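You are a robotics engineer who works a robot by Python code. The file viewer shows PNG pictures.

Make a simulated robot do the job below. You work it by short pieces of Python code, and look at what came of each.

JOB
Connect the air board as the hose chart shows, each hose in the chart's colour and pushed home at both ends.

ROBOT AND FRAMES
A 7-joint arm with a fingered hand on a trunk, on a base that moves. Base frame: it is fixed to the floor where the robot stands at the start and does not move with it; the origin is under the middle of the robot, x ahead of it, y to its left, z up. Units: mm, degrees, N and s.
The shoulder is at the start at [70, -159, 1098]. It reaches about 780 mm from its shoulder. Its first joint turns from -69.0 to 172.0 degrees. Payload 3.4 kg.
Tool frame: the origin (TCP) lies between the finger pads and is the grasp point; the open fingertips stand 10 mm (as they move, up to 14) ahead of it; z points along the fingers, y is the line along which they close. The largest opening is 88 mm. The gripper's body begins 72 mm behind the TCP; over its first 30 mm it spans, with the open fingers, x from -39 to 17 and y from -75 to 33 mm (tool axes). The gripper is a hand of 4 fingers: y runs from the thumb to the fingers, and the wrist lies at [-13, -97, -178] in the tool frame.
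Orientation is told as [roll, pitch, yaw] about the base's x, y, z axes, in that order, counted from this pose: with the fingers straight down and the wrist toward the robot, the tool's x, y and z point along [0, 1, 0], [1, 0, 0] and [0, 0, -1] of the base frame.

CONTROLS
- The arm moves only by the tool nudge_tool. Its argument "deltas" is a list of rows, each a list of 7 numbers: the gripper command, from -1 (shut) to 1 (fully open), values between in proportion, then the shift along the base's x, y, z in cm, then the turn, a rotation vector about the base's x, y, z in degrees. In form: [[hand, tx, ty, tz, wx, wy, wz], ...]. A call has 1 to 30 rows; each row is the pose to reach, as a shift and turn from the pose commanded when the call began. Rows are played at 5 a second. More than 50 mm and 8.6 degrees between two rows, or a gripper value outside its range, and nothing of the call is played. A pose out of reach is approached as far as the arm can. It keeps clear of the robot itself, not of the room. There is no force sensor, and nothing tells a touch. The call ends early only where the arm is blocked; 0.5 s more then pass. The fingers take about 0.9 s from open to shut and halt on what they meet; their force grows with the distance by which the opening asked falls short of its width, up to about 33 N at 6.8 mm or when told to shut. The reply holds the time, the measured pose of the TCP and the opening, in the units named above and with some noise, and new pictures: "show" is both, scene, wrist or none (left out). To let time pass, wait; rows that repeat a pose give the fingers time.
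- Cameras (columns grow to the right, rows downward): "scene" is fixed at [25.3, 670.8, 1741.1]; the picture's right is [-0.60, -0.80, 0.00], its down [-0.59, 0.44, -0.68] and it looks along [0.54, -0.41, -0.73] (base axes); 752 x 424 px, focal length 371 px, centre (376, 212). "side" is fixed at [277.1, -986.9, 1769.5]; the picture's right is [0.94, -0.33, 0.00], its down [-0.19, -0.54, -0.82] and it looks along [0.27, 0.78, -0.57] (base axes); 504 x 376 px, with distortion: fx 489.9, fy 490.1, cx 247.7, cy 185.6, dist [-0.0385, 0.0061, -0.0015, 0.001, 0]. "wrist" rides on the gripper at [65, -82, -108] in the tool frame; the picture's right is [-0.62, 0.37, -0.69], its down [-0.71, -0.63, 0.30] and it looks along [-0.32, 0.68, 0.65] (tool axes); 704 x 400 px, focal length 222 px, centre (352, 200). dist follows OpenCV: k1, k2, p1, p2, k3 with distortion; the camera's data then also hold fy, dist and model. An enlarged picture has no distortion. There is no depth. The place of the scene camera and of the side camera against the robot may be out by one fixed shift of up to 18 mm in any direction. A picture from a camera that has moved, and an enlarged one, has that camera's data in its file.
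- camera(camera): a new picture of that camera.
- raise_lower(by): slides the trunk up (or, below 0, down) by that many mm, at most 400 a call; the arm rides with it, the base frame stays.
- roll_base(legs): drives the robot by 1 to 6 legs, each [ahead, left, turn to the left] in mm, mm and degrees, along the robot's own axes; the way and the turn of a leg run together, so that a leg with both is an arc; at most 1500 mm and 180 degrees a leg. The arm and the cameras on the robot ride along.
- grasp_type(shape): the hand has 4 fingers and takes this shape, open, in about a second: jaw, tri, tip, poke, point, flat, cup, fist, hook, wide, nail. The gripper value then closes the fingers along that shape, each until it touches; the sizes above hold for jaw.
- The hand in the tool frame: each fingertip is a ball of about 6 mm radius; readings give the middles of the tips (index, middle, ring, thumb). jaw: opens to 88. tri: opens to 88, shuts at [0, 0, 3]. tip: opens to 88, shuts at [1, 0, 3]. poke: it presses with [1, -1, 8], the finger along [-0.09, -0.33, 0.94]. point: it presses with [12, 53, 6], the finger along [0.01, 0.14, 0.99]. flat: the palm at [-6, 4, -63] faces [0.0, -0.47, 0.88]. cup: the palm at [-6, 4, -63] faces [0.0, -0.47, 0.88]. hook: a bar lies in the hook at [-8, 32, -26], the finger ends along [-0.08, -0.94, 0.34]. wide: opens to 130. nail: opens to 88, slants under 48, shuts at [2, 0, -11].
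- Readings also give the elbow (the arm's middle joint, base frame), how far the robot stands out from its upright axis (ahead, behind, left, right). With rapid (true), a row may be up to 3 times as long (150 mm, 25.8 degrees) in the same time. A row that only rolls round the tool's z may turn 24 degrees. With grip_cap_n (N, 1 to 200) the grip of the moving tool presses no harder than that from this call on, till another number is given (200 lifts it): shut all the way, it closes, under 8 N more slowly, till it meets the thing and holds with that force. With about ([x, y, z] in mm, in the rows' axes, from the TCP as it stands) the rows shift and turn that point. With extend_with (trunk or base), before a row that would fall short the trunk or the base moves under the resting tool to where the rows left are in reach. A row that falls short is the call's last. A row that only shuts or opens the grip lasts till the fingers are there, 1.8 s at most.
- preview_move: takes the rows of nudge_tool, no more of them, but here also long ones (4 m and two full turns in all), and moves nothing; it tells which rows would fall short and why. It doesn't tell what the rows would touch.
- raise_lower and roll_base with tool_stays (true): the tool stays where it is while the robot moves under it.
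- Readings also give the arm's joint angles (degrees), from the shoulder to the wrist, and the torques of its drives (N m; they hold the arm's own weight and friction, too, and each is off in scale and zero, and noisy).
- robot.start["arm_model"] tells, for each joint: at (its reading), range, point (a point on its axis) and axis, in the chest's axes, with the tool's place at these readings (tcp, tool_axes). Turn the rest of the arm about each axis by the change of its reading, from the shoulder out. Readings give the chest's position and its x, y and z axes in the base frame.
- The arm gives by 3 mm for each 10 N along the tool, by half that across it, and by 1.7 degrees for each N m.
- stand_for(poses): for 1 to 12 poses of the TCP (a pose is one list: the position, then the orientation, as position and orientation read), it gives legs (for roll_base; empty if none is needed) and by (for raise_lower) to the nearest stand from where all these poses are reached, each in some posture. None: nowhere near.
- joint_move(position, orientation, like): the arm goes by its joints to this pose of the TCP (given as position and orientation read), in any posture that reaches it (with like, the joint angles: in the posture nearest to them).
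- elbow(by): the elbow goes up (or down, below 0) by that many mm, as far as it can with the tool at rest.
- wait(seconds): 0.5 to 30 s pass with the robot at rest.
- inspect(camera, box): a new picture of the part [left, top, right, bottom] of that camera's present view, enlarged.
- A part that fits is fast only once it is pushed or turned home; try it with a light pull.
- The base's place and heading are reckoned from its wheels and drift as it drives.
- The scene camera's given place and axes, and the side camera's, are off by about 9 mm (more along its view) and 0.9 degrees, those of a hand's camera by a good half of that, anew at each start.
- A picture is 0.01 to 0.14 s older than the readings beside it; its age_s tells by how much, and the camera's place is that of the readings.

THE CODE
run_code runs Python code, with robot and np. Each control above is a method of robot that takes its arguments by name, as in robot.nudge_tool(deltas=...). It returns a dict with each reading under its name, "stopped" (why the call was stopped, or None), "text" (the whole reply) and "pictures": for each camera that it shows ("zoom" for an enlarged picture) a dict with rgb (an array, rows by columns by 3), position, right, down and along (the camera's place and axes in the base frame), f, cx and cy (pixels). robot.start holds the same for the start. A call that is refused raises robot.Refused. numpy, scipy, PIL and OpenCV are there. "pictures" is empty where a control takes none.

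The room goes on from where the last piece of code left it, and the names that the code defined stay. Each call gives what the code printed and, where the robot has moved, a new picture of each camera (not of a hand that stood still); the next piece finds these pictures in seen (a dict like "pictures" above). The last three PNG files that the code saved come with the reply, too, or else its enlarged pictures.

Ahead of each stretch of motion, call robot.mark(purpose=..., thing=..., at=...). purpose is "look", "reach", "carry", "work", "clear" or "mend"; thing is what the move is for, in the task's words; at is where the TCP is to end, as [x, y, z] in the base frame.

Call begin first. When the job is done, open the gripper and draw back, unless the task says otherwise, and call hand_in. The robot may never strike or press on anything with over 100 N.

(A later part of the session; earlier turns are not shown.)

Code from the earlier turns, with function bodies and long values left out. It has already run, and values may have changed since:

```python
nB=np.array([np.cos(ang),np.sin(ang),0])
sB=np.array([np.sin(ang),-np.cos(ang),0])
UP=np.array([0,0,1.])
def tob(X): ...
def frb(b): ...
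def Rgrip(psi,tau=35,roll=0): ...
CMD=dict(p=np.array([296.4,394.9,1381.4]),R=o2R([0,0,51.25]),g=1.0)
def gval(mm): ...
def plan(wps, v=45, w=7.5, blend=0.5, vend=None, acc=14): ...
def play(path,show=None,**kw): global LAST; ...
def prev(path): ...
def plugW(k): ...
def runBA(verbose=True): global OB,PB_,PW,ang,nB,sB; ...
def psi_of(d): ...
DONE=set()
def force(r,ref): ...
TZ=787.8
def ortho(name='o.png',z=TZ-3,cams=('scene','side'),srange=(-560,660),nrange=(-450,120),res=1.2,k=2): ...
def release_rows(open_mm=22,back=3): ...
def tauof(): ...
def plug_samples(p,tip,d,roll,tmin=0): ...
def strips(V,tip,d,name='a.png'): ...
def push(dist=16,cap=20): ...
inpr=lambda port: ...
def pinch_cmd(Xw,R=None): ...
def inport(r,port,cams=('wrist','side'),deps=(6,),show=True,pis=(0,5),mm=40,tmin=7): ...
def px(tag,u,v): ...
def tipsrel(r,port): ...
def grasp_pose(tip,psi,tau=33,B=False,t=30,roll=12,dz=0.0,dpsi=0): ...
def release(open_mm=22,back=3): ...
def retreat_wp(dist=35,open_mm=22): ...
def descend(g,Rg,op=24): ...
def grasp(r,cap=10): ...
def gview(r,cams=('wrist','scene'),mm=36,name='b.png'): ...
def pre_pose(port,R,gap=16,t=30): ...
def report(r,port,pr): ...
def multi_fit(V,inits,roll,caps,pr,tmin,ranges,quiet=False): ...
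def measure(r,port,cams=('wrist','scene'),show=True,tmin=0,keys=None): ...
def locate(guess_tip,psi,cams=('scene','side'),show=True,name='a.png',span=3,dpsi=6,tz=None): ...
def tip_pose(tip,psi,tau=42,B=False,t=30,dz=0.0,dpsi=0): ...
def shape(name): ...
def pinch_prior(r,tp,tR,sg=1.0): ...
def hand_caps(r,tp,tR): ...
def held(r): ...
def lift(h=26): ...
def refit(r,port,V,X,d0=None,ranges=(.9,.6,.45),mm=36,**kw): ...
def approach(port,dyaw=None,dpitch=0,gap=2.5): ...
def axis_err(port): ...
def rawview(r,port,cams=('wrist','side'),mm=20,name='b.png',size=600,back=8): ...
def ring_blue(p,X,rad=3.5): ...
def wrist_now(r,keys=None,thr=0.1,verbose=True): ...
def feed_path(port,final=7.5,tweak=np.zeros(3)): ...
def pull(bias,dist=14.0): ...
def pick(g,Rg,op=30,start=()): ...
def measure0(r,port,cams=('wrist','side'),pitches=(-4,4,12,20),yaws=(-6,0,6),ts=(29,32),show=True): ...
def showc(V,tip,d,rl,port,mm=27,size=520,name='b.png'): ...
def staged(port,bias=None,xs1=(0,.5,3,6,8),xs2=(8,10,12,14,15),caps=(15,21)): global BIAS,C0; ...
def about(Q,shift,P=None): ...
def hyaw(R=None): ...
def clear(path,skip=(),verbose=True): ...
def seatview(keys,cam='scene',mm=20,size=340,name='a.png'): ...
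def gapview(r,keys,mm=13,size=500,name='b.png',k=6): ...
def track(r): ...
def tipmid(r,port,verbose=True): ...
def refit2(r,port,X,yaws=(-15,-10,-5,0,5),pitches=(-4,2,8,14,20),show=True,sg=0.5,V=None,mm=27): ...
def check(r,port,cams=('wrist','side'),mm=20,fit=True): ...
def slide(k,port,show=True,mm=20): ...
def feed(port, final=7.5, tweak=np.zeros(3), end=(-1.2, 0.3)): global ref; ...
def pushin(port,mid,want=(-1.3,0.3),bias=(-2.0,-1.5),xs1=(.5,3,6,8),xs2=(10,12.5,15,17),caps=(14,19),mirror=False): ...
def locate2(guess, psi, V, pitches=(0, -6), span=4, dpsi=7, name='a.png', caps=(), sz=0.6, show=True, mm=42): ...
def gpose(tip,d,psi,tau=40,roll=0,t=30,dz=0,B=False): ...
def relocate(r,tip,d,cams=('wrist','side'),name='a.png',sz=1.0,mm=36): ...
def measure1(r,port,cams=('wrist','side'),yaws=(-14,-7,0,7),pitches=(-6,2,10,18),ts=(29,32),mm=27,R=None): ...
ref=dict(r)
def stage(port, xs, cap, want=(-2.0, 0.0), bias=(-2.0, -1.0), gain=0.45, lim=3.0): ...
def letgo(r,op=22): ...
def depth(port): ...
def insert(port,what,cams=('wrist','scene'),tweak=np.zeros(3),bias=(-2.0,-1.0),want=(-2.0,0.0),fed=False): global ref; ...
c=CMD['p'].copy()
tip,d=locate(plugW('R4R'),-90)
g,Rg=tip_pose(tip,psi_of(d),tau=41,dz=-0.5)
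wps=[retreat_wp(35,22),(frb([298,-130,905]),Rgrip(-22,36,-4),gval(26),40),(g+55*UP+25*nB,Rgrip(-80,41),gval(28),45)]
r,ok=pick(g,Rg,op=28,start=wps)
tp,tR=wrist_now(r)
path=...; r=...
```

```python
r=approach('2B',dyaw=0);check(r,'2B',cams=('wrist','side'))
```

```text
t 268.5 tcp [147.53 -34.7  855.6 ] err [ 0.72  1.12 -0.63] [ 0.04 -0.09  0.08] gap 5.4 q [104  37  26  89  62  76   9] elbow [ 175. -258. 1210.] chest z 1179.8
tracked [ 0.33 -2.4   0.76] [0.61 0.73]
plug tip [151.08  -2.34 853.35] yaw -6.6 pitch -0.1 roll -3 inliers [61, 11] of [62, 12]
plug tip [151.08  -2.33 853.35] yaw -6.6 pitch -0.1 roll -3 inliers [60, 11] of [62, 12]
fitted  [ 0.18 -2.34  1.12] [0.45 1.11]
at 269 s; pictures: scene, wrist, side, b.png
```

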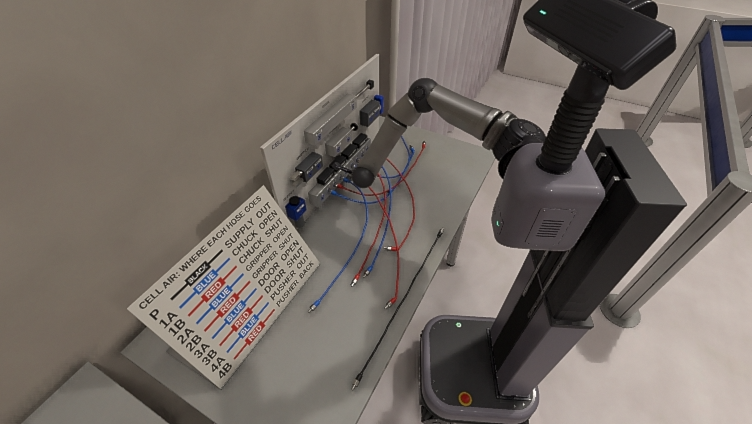

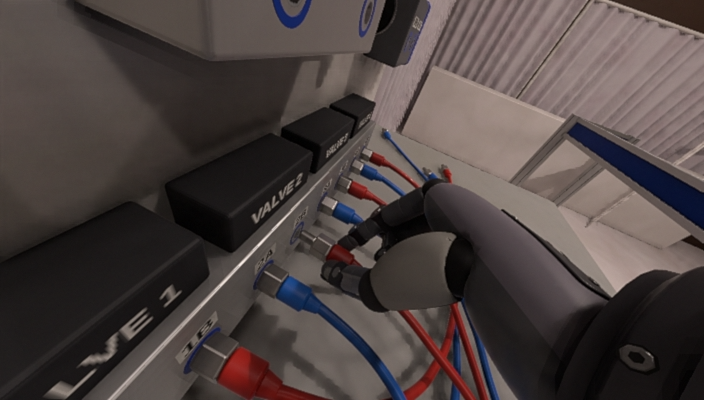

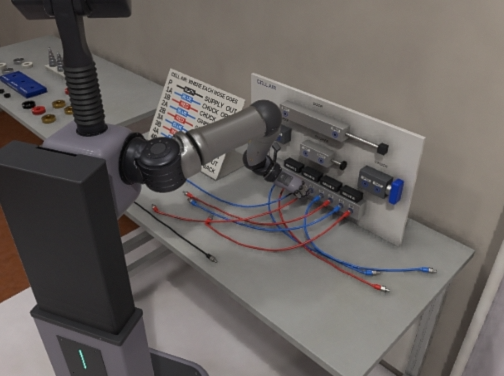

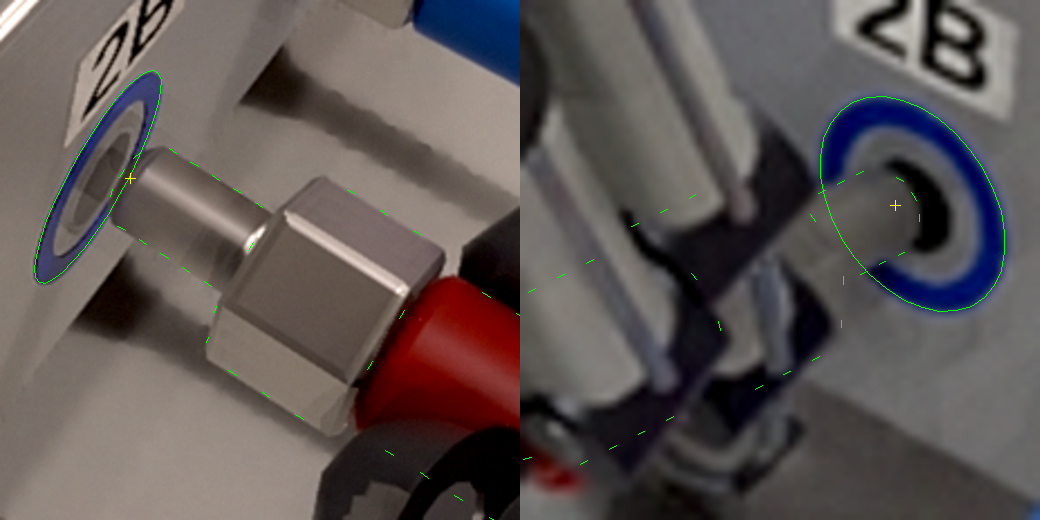

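```python
r=insert('2B','red hose into port 2B',tweak=-0.3*UP,bias=(-2.0,-0.3))
```

```text
t 270.1 tcp [150.56 -27.84 854.1 ] err [ 0.45 -1.65 -0.66] [ 0.22 -0.   -0.02] gap 6.0 q [104  37  26  87  62  75   7] elbow [ 176. -257. 1208.] chest z 1180.2
F [ 0.48  4.03 -0.54] [0.8, 10.4, 3.9] [-0.6, -10.1, 3.1]
ports [('2B', 0.22), ('CO', 0.14)] corr [-0.52 -0.54 -0.13] res 0.1
plug tip [151.07   4.26 851.69] yaw -3.3 pitch -4.2 roll -14 inliers [49, 20] of [53, 23]
plug tip [151.05   2.95 851.81] yaw 0.3 pitch 0.7 roll 52 inliers [52, 12] of [56, 16]
tips rel port [ 10.6  -25.49   0.24] [ -9.7  -27.1   -2.63] tool err [ 0.69 -2.1  -0.9 ]
t 271.4 tcp [151.06 -22.29 852.8 ] err [ 1.34 -3.6   0.08] [0.18 0.09 0.06] gap 6.4 q [103  37  26  85  63  74   6] elbow [ 173. -258. 1207.] chest z 1180.8
steer [ 0.6 -1.9] F [ 0.2  10.31 -2.08] [0.8, 10.4, 3.9] [-1.9, -9.2, 2.2]
ports [('2B', 0.17)] corr [-0.61 -0.44 -0.02] res 0.2
plug tip [150.92   5.75 852.11] yaw -1.7 pitch -2.5 roll -1 inliers [42, 9] of [43, 10]
plug tip [150.63   5.19 852.33] yaw -0.1 pitch -0.7 roll 48 inliers [42, 6] of [42, 9]
tips rel port [ 10.68 -20.96  -0.24] [ -8.72 -24.15  -2.98] tool err [ 1.17 -5.07  0.64]
t 272.7 tcp [151.17 -19.56 853.1 ] err [  2.92 -10.87   1.71] [-0.08  0.4  -0.39] gap 5.5 q [102  36  27  83  64  74   5] elbow [ 170. -257. 1204.] chest z 1180.6
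steer [-0.1 -1.1] F [-1.18 23.29 -2.35] [0.7, 10.8, 4.0] [-3.6, -8.7, 1.6]
index [ 11.21 -18.12  -0.64] thumb [ -8.09 -22.93  -3.61] mid [  1.56 -20.52  -2.12]
at 273 s; pictures: scene, wrist, side, b.png, a.png
```

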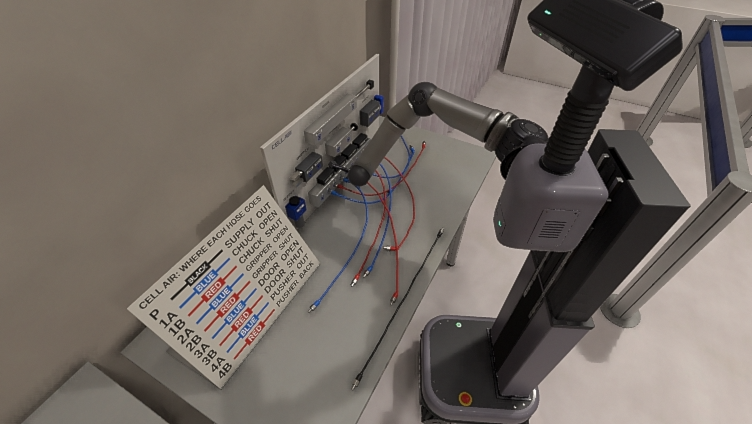

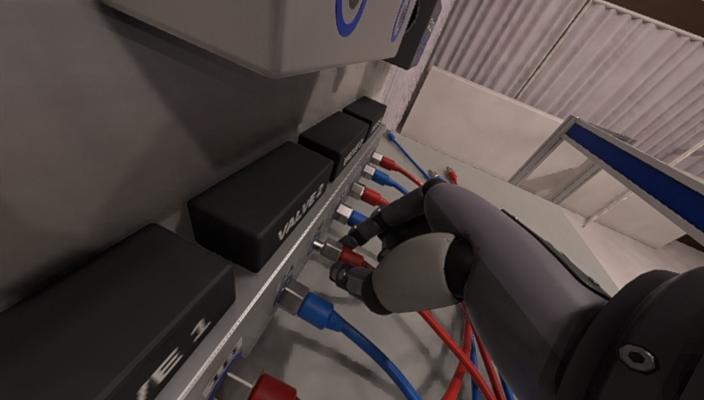

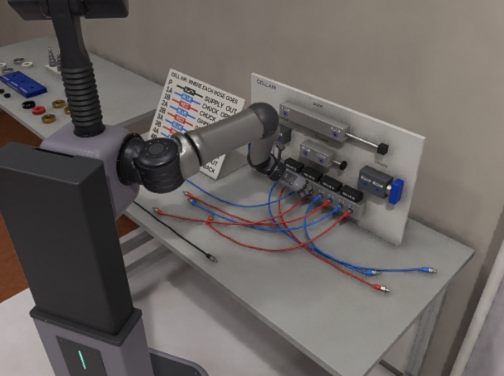

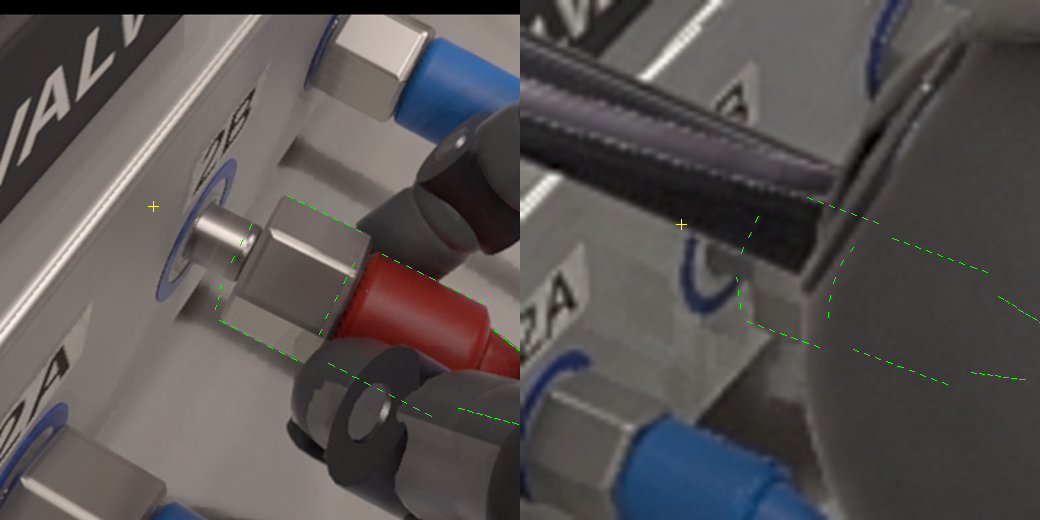

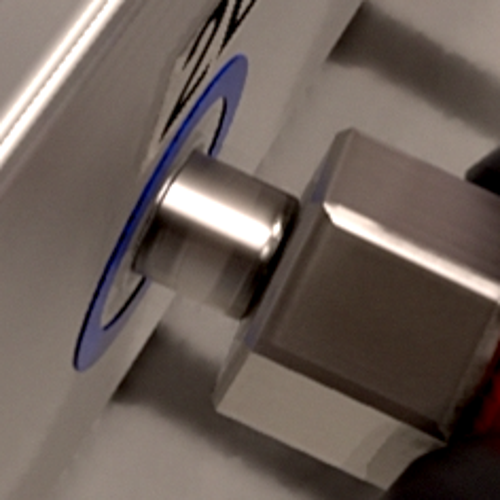

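```python
def unwedge(port,mid,want=(-0.4,0.5),ease=5,fwd=(0,3,6,9,11),caps=(14,17),bias=(-1.5,-0.3)):
    c=CMD['p'].copy();c0=(want[0]-mid[0])*sB+(want[1]-mid[2])*UP
    robot.mark(purpose='mend',thing='plug cocked in port '+port,at=(c-ease*nB+c0).tolist())
    r=play([(c+k*(c0-ease*nB),CMD['R'],-1) for k in(.6,1)],grip_cap_n=caps[0]);print(force(r,ref));m=tipmid(r,port)
    c=CMD['p'].copy();c0=np.clip(want[0]-m[0],-2,2)*sB+np.clip(want[1]-m[2],-2,2)*UP;b=bias[0]*sB+bias[1]*UP
    robot.mark(purpose='work',thing='plug into port '+port,at=(c+7*nB).tolist())
    r=play([(c+x*nB+c0+b*x/12,CMD['R'],-1) for x in fwd],grip_cap_n=caps[1]);print(force(r,ref));tipmid(r,port);return r
r=unwedge('2B',[1.56,0,-2.12]);gapview(r,['2B','2A','3A'],size=440)
```

```text
t 273.6 tcp [149.85 -21.58 854.4 ] err [ 3.55 -7.9   0.39] [-0.09  0.18 -0.57] gap 5.4 q [102  36  27  84  64  75   5] elbow [ 172. -255. 1205.] chest z 1180.3
[-3.98 16.59 -2.02]
index [ 11.26 -18.5    0.98] thumb [ -7.57 -23.51  -1.19] mid [  1.85 -21.    -0.1 ]
t 275.0 tcp [148.53 -13.36 855.1 ] err [  5.62 -10.68   0.76] [-0.22  0.22 -0.78] gap 6.1 q [101  35  28  81  65  74   3] elbow [ 164. -256. 1201.] chest z 1180.5
[-5.17 26.08 -2.72]
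index [ 11.13 -12.69   0.97] thumb [ -9.56 -17.65  -1.01] mid [  0.79 -15.17  -0.02]
at 275 s; pictures: scene, wrist, side, b.png
```

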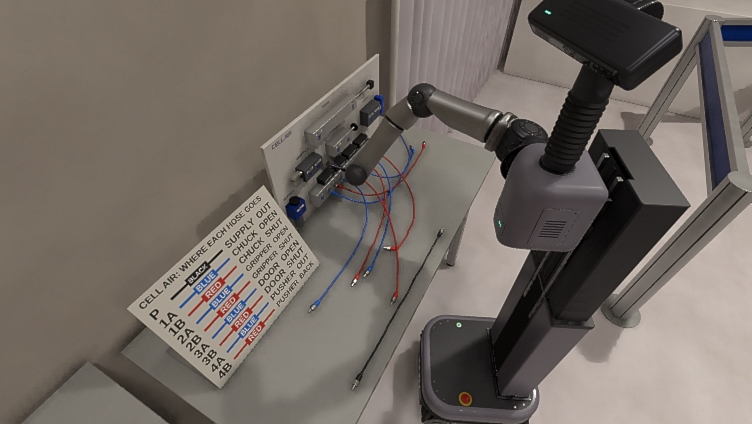

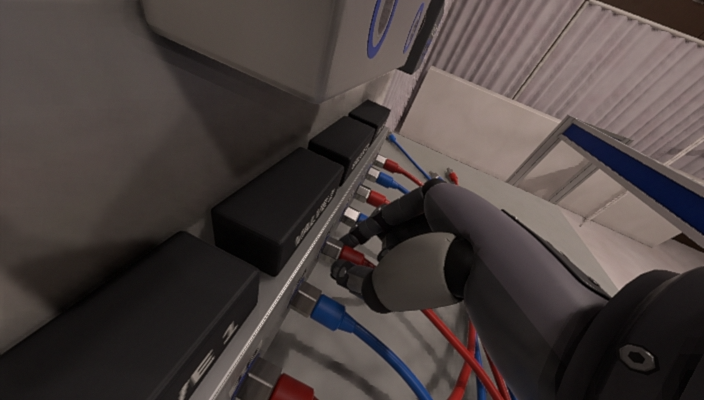

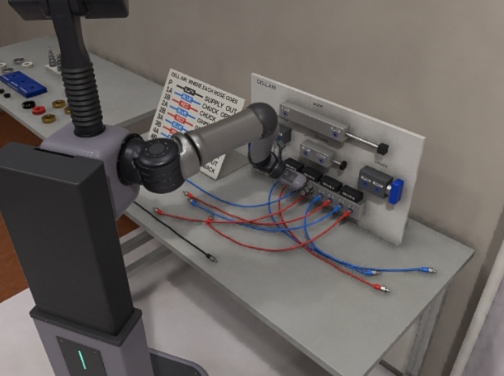

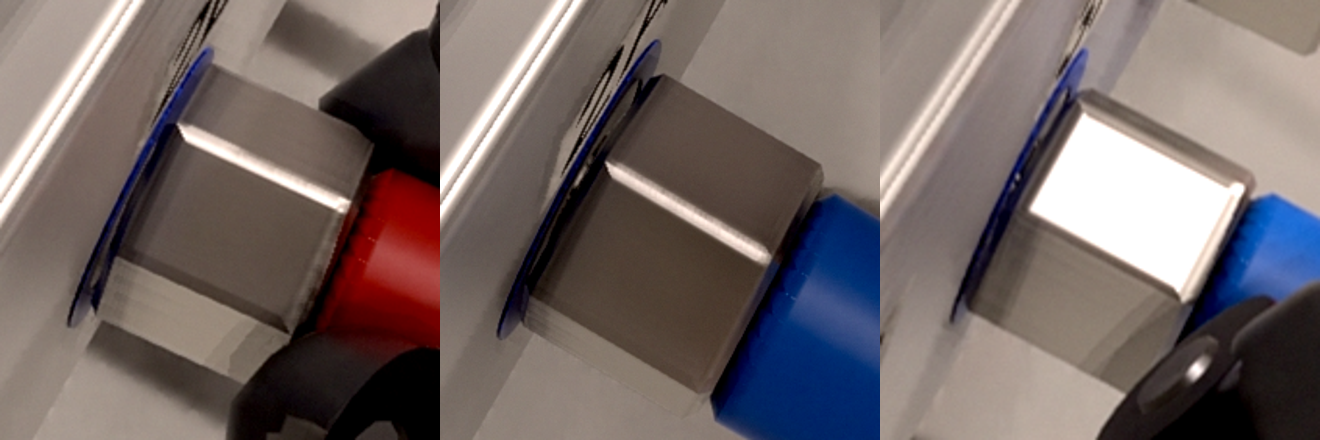

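```python
c=CMD['p'].copy();r=play([(c+k*(-1.0*nB-2.2*sB),CMD['R'],-1) for k in(.6,1)],grip_cap_n=14);print(force(r,ref));tipmid(r,'2B');gapview(r,['2B','2A','3A','1B'],size=380)
```

```text
t 275.7 tcp [147.06 -14.09 856.5 ] err [  6.35 -10.4    2.16] [-0.22  0.22 -0.88] gap 6.3 q [101  35  28  81  66  74   3] elbow [ 161. -255. 1203.] chest z 1180.8
[-6.72 23.6   0.12]
index [ 10.02 -13.28   1.18] thumb [-10.39 -16.28  -0.47] mid [ -0.19 -14.78   0.35]
at 276 s; pictures: scene, wrist, side, b.png
```

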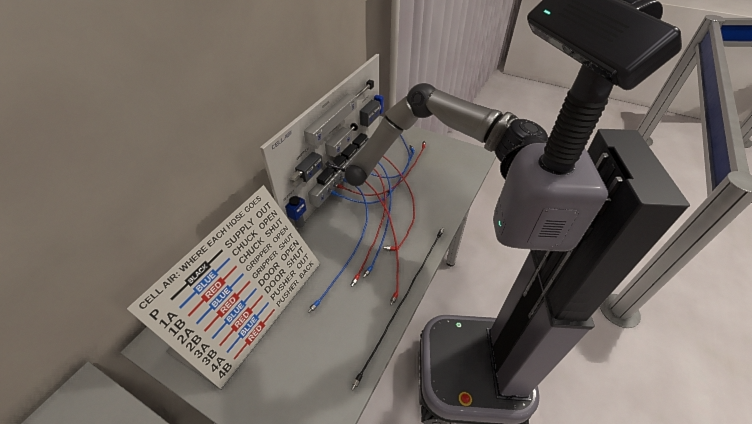

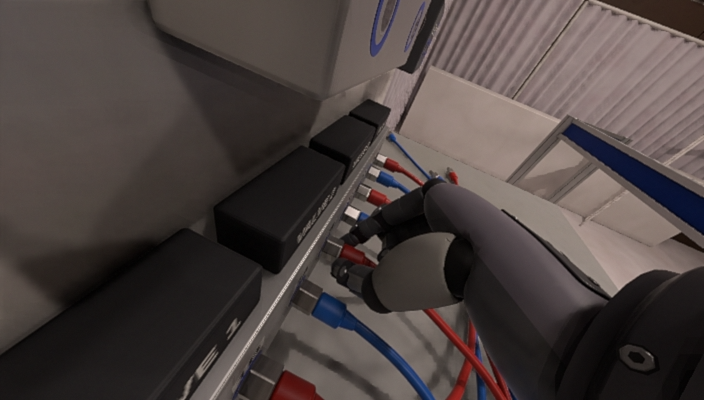

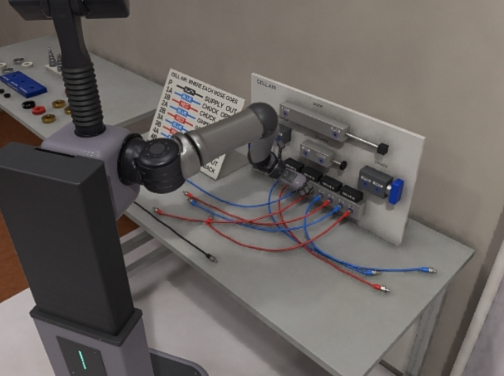

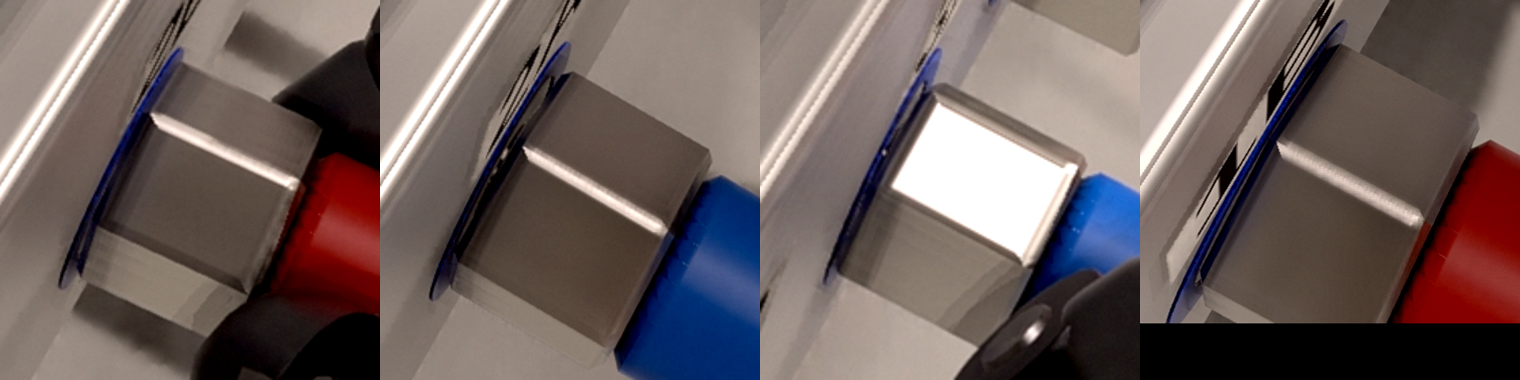

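```python
robot.mark(purpose='clear',thing='red hose in port 2B',at=(CMD['p']+22*UP-12*nB).tolist())
r=letgo(r,20);DONE.add('2B');gapview(r,['2B','2A','3A','1B'],size=380,name='a.png')
def seatpose(port,R,n=-18.5,off=(-0.3,-0.3)):
    return PW[port]+n*nB+off[0]*sB+off[1]*UP-R@np.array([0.6,-0.8,2.7])
R_=CMD['R'];p_=seatpose('2A',R_)
path=plan([(CMD['p']+22*UP-9*nB,R_,gval(20),14),(p_+22*UP-3*nB,R_,gval(20),20),(p_,R_,gval(20),11)],blend=.35);clear(path,skip=('2A','2B'))
robot.mark(purpose='mend',thing='blue hose in port 2A, not quite flush',at=p_.tolist())
r=play(path);ref=dict(r)
r=play([(CMD['p'],R_,-1)]*2,grip_cap_n=12);print(r['fingertips'],force(r,ref));mid=tipmid(r,'2A');gapview(r,['2A','1B','1A'],size=380)
```

```text
t 277.0 tcp [146.83 -13.42 857.  ] err [-0.55  1.19  0.39] [ 0.22 -0.    0.08] gap 22.1 q [103  36  27  83  64  74   5] elbow [ 167. -259. 1205.] chest z 1179.4
clear [('grip', (np.float64(8.0), 'cam', 0)), ('plug1B', (np.float64(12.1), 'th', 7)), ('man', (np.float64(18.9), 'ix', 0)), ('plug3A', (np.float64(22.6), 'kn2', 0))]
t 279.0 tcp [114.01 -19.92 854.8 ] err [-1.14  0.55  0.84] [ 0.04 -0.09  0.08] gap 20.1 q [101  32  29  83  66  77   6] elbow [ 147. -252. 1202.] chest z 1179.4
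t 280.7 tcp [114.28 -20.06 855.3 ] err [-0.87  0.42  1.34] [ 0.13 -0.04  0.08] gap 7.3 q [101  32  29  83  66  77   6] elbow [ 147. -252. 1202.] chest z 1179.4
[[0.2, 9.4, 4.5], [-7.6, -2.7, -46.9], [-21.1, -5.4, -52.9], [0.7, -11.9, 2.9]] [ 1.19  0.47 -0.86]
index [  9.46 -18.35   0.98] thumb [-11.86 -18.83  -0.35] mid [ -1.2  -18.59   0.32]
at 281 s; pictures: scene, wrist, side, a.png, b.png
```

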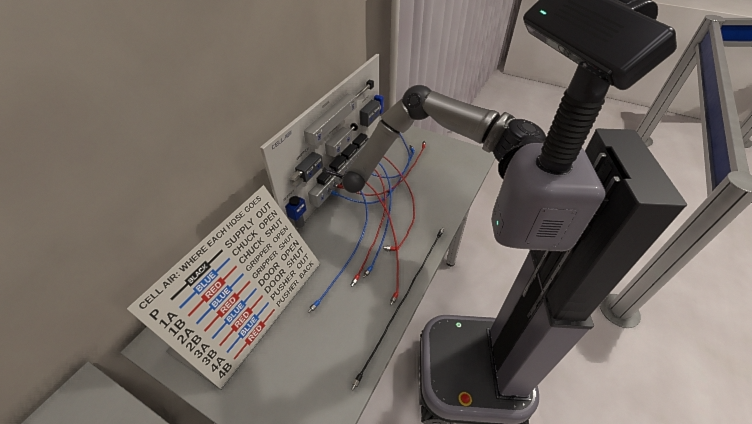

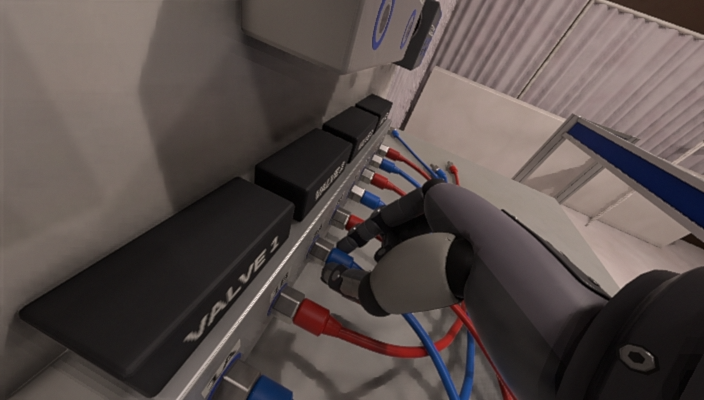

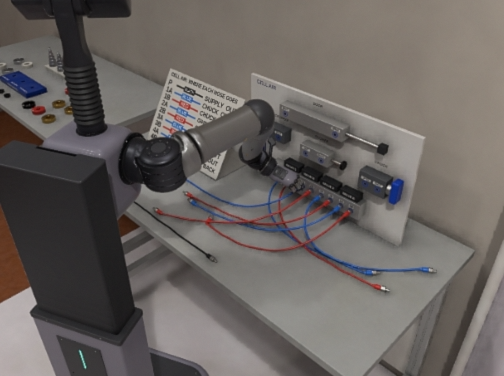

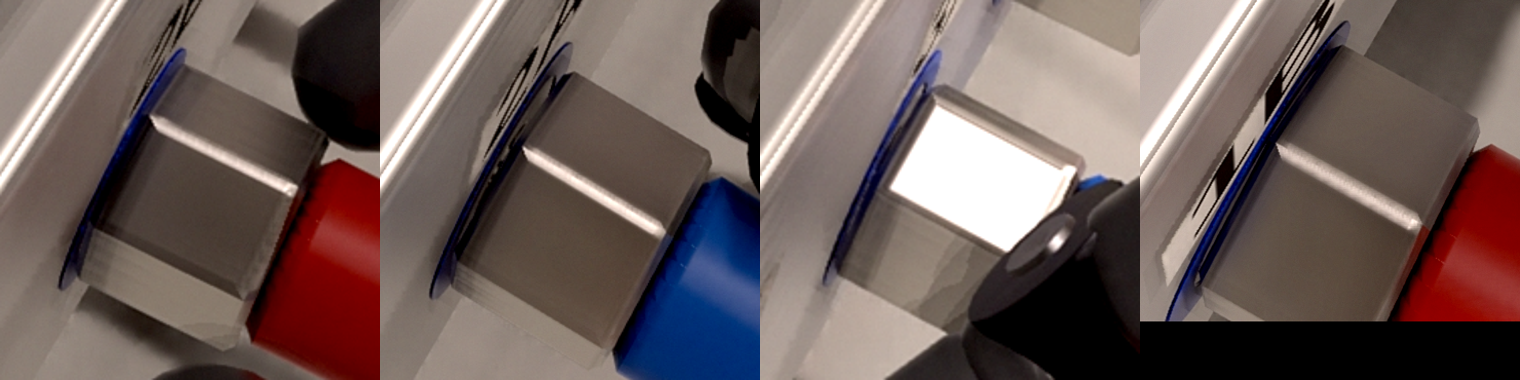

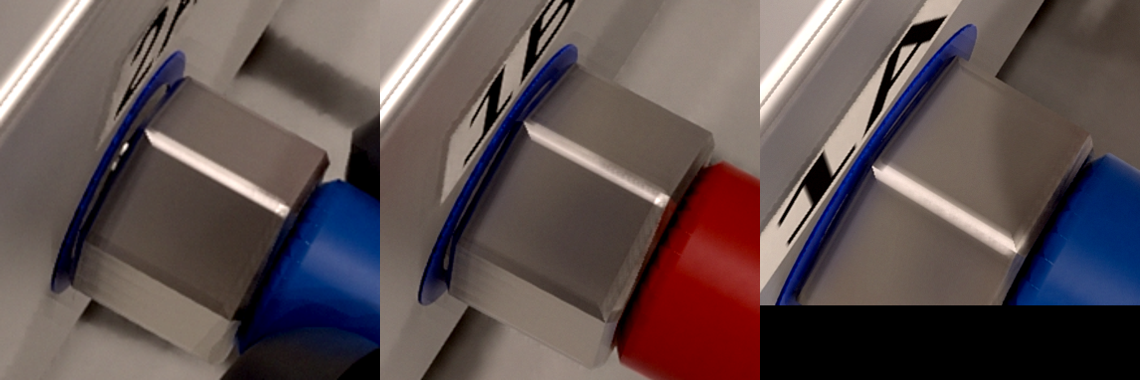

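```python
c=CMD['p'].copy();r=play([(c+x*nB+(-1.5*sB-0.3*UP)*x/13,CMD['R'],-1) for x in(3,7,10.5,13)],grip_cap_n=16);print(force(r,ref));tipmid(r,'2A');gapview(r,['2A','1B','1A'],size=380)
```

```text
t 282.0 tcp [113.64 -17.96 857.1 ] err [ -0.01 -10.49   3.44] [-0.04  0.09 -0.25] gap 7.0 q [100  31  30  80  67  76   4] elbow [ 144. -253. 1202.] chest z 1179.8
[-0.88 14.71 -3.9 ]
index [  7.97 -14.28   3.56] thumb [-11.   -18.09  -0.28] mid [ -1.52 -16.18   1.64]
at 282 s; pictures: scene, wrist, side, b.png
```

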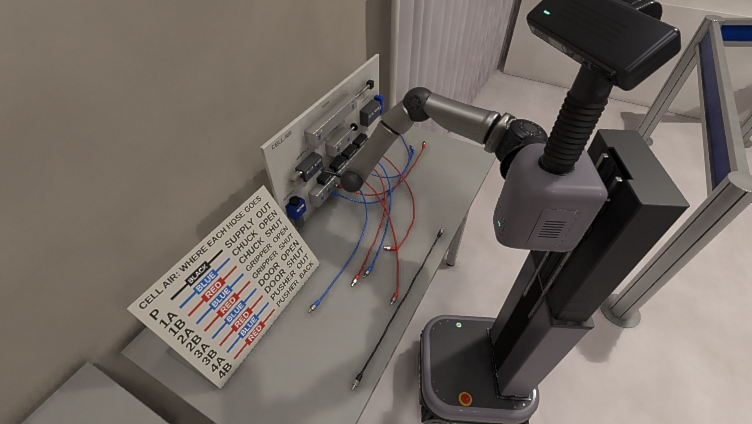

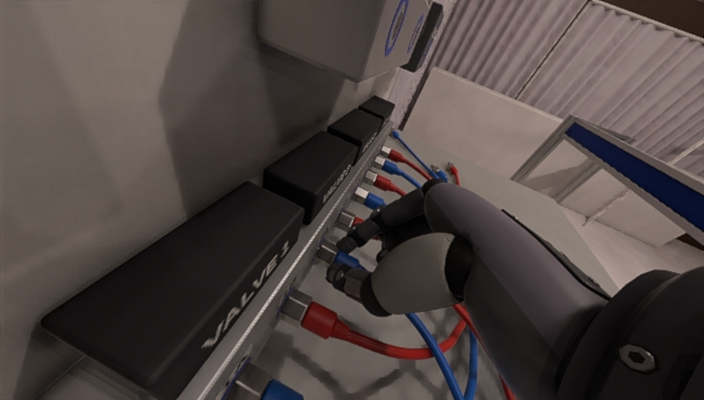

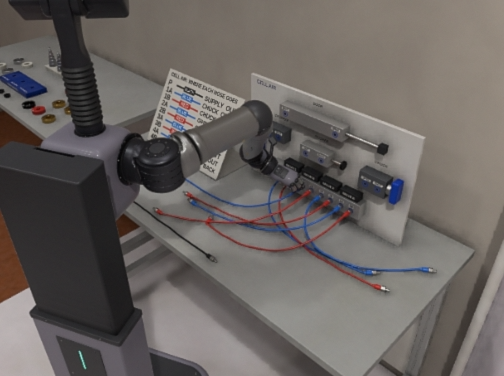

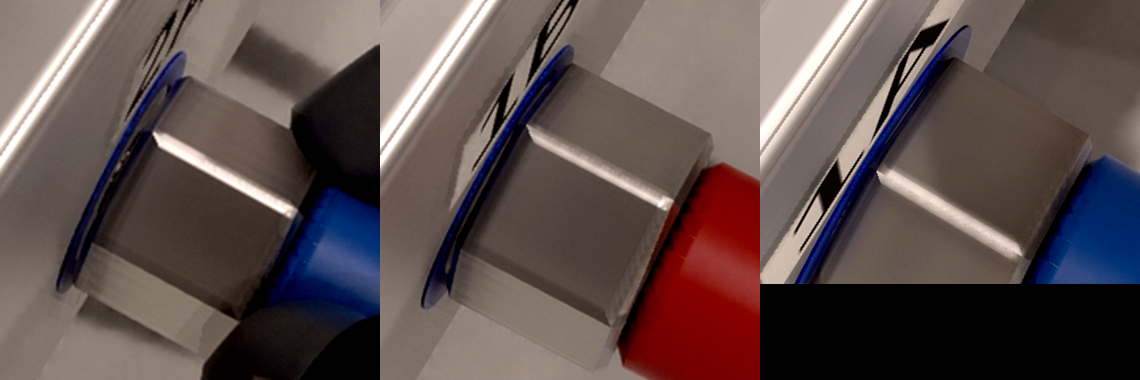

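```python
c=CMD['p'].copy();r=play([(c+k*(3*nB+2.2*UP+1.2*sB),CMD['R'],-1) for k in(.5,1)]);print(force(r,ref));tipmid(r,'2A');gapview(r,['2A','1B','1A'],size=380)
```

```text
t 283.0 tcp [114.8  -12.18 859.6 ] err [-0.05 -7.71  3.74] [-0.    0.   -0.14] gap 6.5 q [100  31  30  79  68  76   3] elbow [ 145. -255. 1200.] chest z 1180.3
[ 0.73 14.24 -7.31]
index [ 7.29 -9.31  6.72] thumb [ -8.65 -14.44   2.91] mid [ -0.68 -11.87   4.81]
at 283 s; pictures: scene, wrist, side, b.png
```

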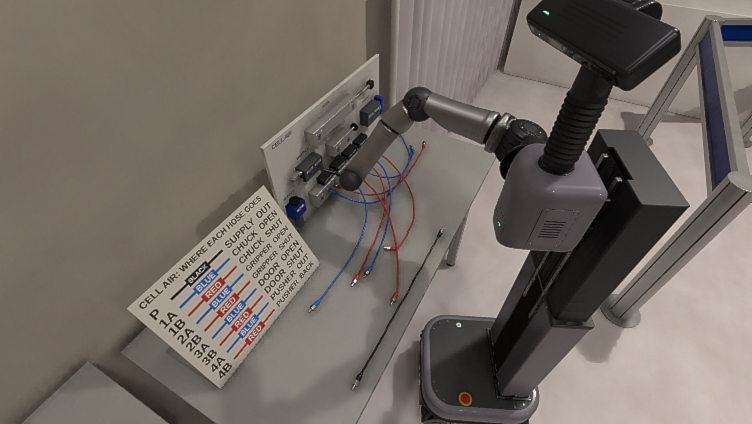

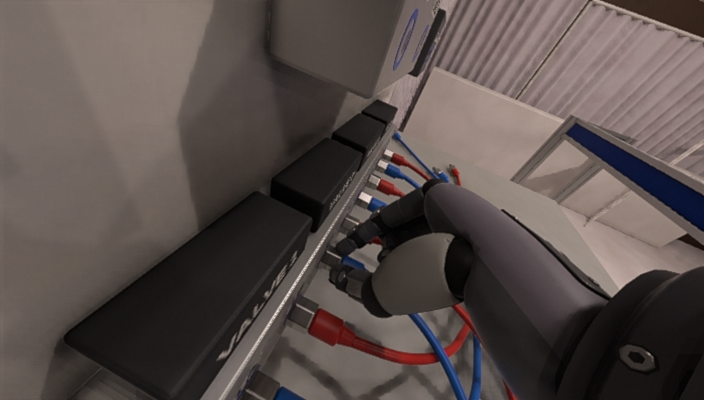

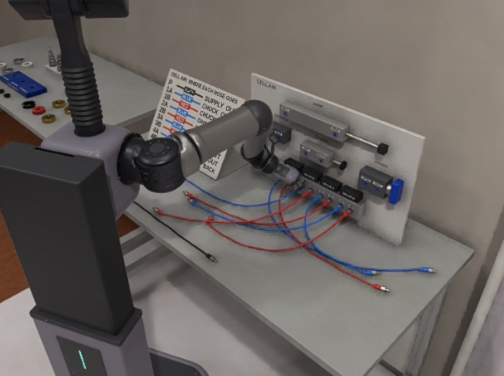

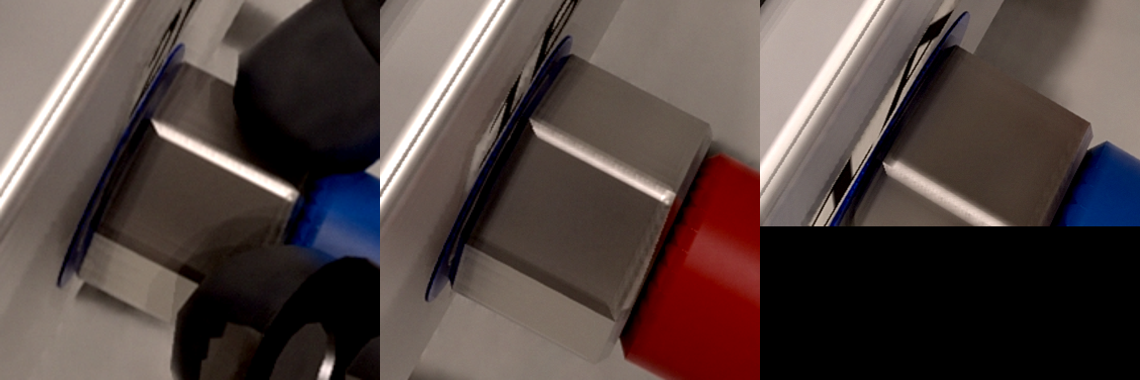

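```python
robot.mark(purpose='clear',thing='blue hose in port 2A',at=(CMD['p']+35*(0.75*UP-0.66*nB)).tolist())
e=np.array(r['position'])-CMD['p'];r=play([(CMD['p']+1.1*e-1.5*nB,CMD['R'],gval(22))]);gapview(r,['2A','1B','1A','2B'],size=380)
ortho(srange=(-480,660),res=1.1)
```

```text
t 283.7 tcp [115.98 -14.1  859.5 ] err [ 1.18  0.36 -0.47] [0.09 0.04 0.06] gap 14.3 q [102  32  29  81  67  76   5] elbow [ 149. -255. 1206.] chest z 1180.3
at 284 s; pictures: scene, wrist, side, b.png, o.png
```

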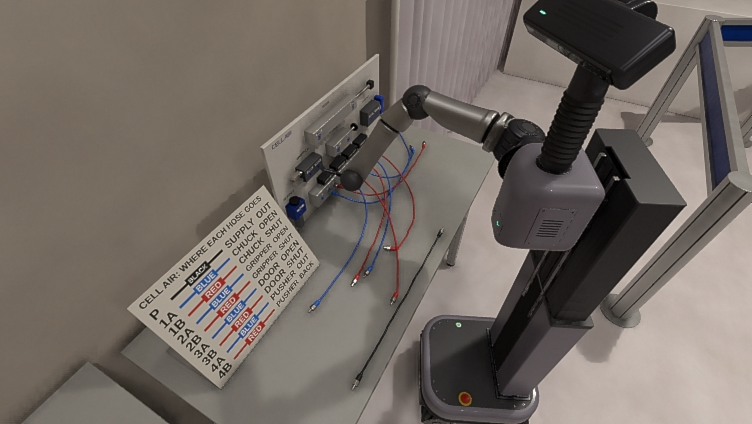

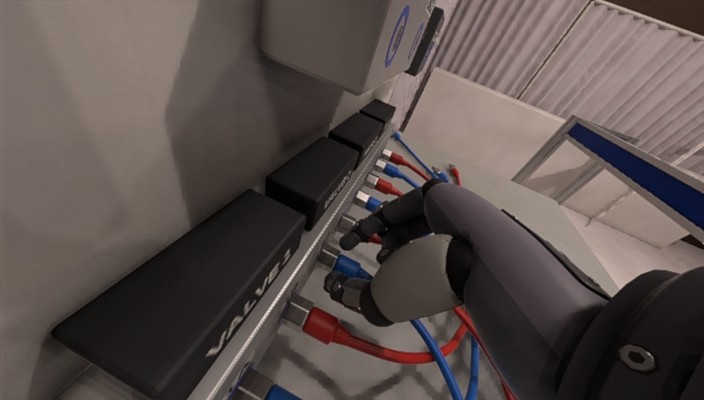

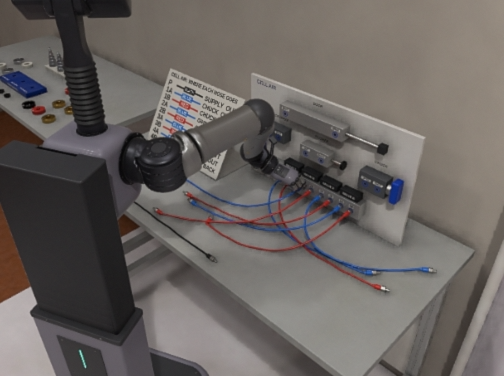

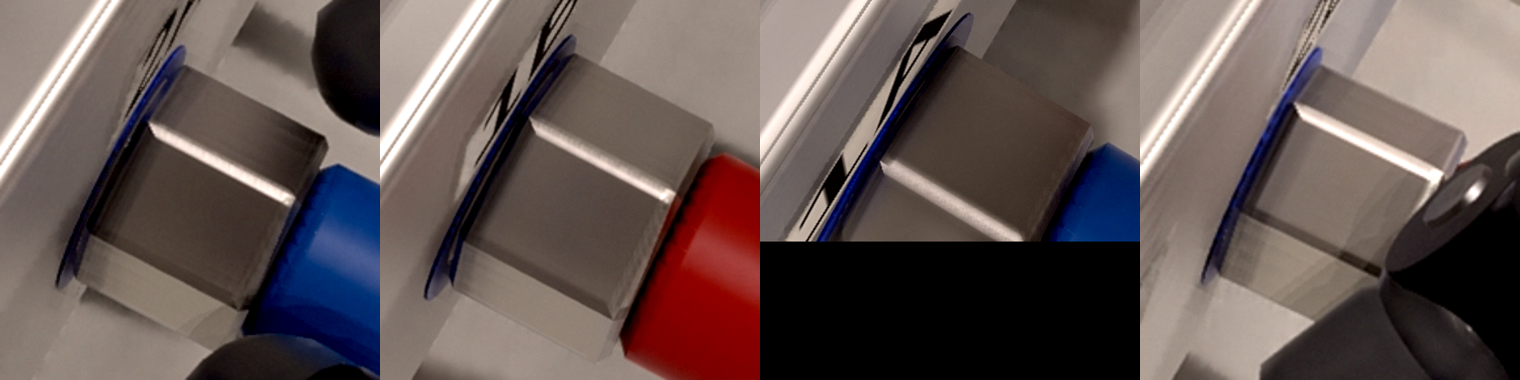

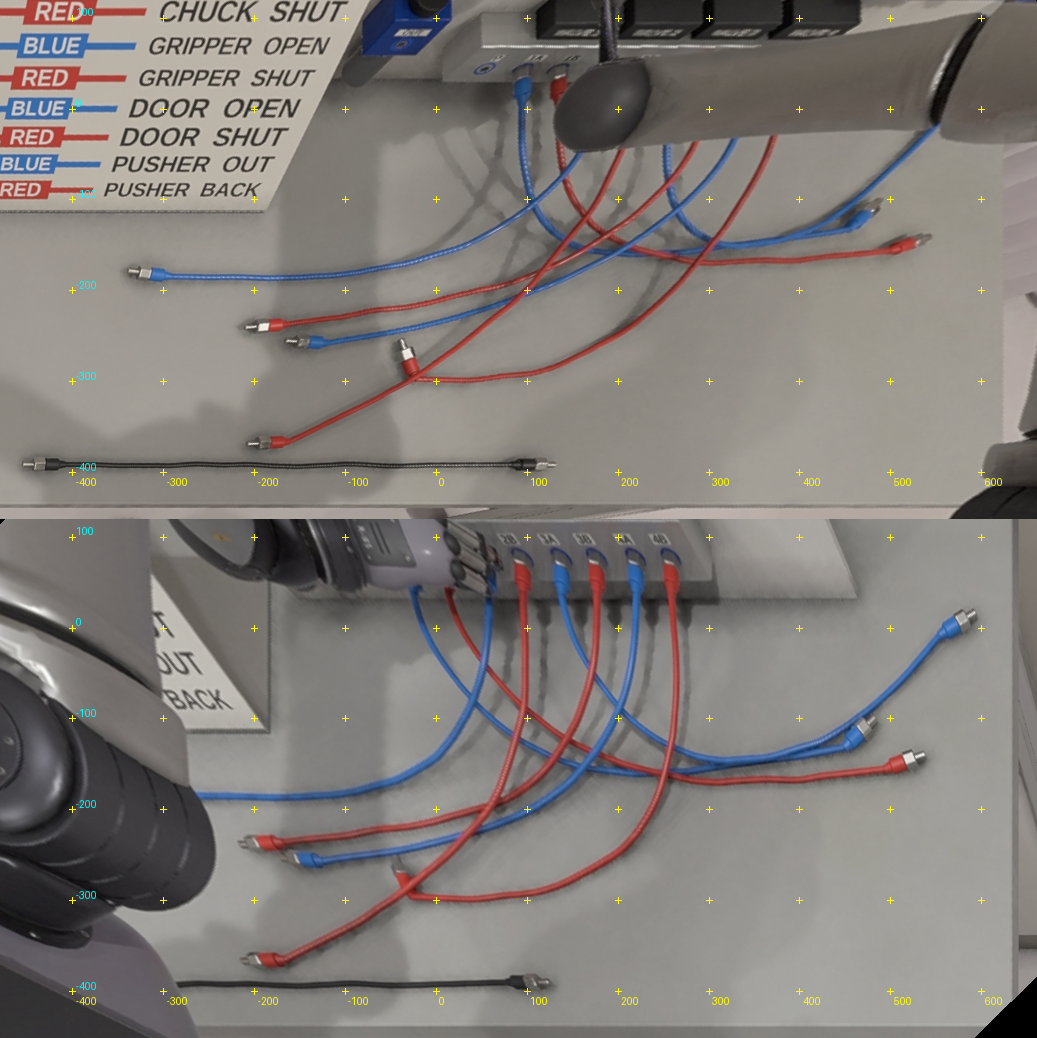

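```python
tip,d=locate(frb([-208,-367,TZ]),90);print(tob(tip),psi_of(d))
g,Rg=tip_pose(tip,psi_of(d),tau=41,dz=-0.5)
wps=[retreat_wp(35,22),(frb([70,-130,915]),Rgrip(15,36,-4),gval(22),40),(g+60*UP+20*nB+30*sB,Rgrip(75,41),gval(22),45)]
path=plan(wps+[(g+12*UP,Rg,gval(22),20),(g-0.5*UP,Rg,gval(22),10)]);clear(path);prev(path)
```

```text
plug tip [-210.71 -368.12  787.28] yaw 92.9 pitch 0.3 roll 2 inliers [64, 56] of [66, 63]
plug tip [-210.92 -368.16  787.34] yaw 92.8 pitch -0.0 roll 2 inliers [63, 51] of [66, 66]
[-210.71 -368.12  787.28] 92.93344545610302
clear [('table', (np.float64(5.1), 'kn5', 18)), ('grip', (np.float64(10.0), 'cam', 0)), ('plug2A', (np.float64(11.8), 'kn5', 0)), ('man', (np.float64(21.5), 'ix', 0))]
19 rows; every row is in reach
fingertips at the last pose, as now bent (base frame): [[447.0, 314.0, 786.0], [451.0, 272.0, 820.0], [455.0, 259.0, 814.0], [422.0, 297.0, 785.0]]
at 284 s; pictures: scene, wrist, side, a.png
```

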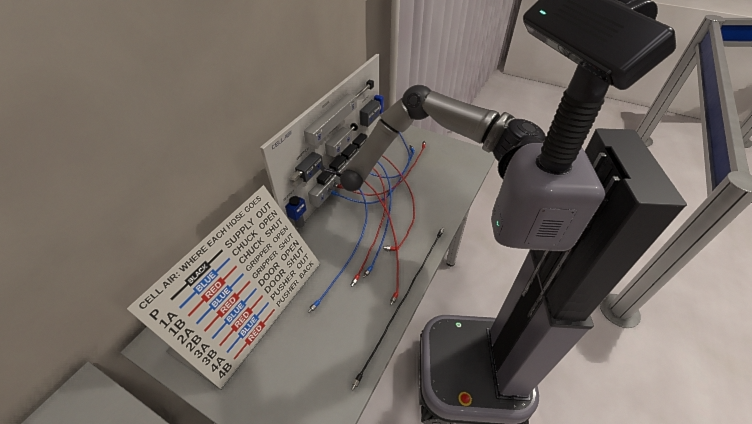

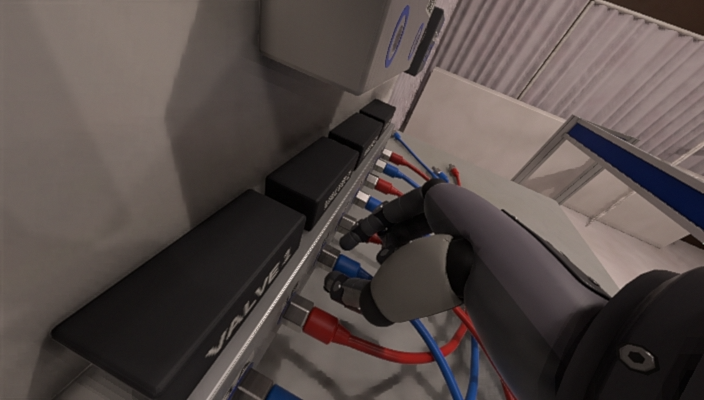

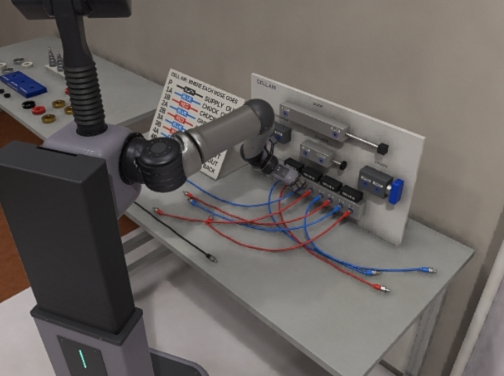

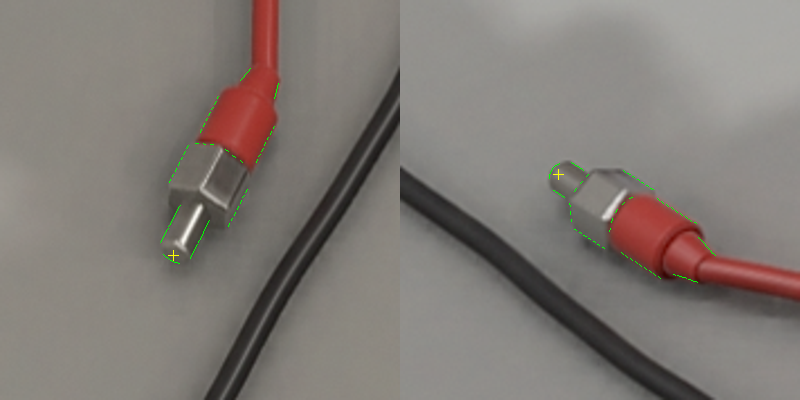

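```python
g=g+1.5*nB
robot.mark(purpose='reach',thing='free end of the red 2B hose',at=g.tolist())
r,ok=pick(g,Rg,op=21,start=wps);print(ok)
tp,tR=wrist_now(r);print('tips z',(tp+np.array(r['fingertips'])@tR.T)[[0,3],2])
if ok:
    Rp=Rgrip(0,28,-8);pp_=pre_pose('GS',Rp,18,30)
    robot.mark(purpose='carry',thing='red hose to GRIPPER SHUT',at=pp_.tolist())
    r=lift(28)
    path=plan([(frb([-130,-300,880]),Rgrip(65,37,-2),-1),(frb([-55,-195,955]),Rgrip(30,32,-5),-1),(frb([-2,-100,987]),Rgrip(5,28,-8),-1),(pp_,Rp,-1,18)],v=28,w=6.5);clear(path);prev(path)
```

```text
t 288.1 tcp [-176.27 -363.15  790.2 ] err [1.81 0.8  1.79] [ 0.13  0.18 -0.07] gap 22.5 q [ 91  -4  24 122   3  82  28] elbow [ -14. -292. 1158.] chest z 1180.7
t 289.3 tcp [-177.47 -364.    788.9 ] err [ 0.61 -0.06  0.49] [ 0.13  0.18 -0.07] gap 11.0 q [ 91  -4  24 122   3  82  28] elbow [ -14. -295. 1160.] chest z 1180.6
[[2.0, 9.4, 2.9], [-7.1, -3.8, -42.0], [-21.1, -5.8, -49.2], [2.0, -10.3, 2.0]]
True
ports [('P', 0.52)] corr [-0.01  0.25  0.13] res 0.1
tips z [788.21 788.9 ]
t 290.8 tcp [-179.17 -363.84  817.7 ] err [-1.09  0.11  1.29] [ 0.09  0.05 -0.07] gap 9.1 q [ 96  -2  26 127   5  82  26] elbow [ -14. -291. 1186.] chest z 1180.7
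[0.3, 11.5, 3.0] [1.2, -11.4, 2.6] True
clear [('table', (np.float64(37.9), 'kn5', 0)), ('grip', (np.float64(51.3), 'ix', 18)), ('door', (np.float64(61.1), 'ix', 18)), ('board', (np.float64(65.3), 'cam', 18))]
19 rows; every row is in reach
fingertips at the last pose, as now bent (base frame): [[804.0, 271.0, 989.0], [769.0, 276.0, 1027.0], [755.0, 271.0, 1025.0], [795.0, 291.0, 986.0]]
at 291 s; pictures: scene, wrist, side, 1401_zoom.png
```

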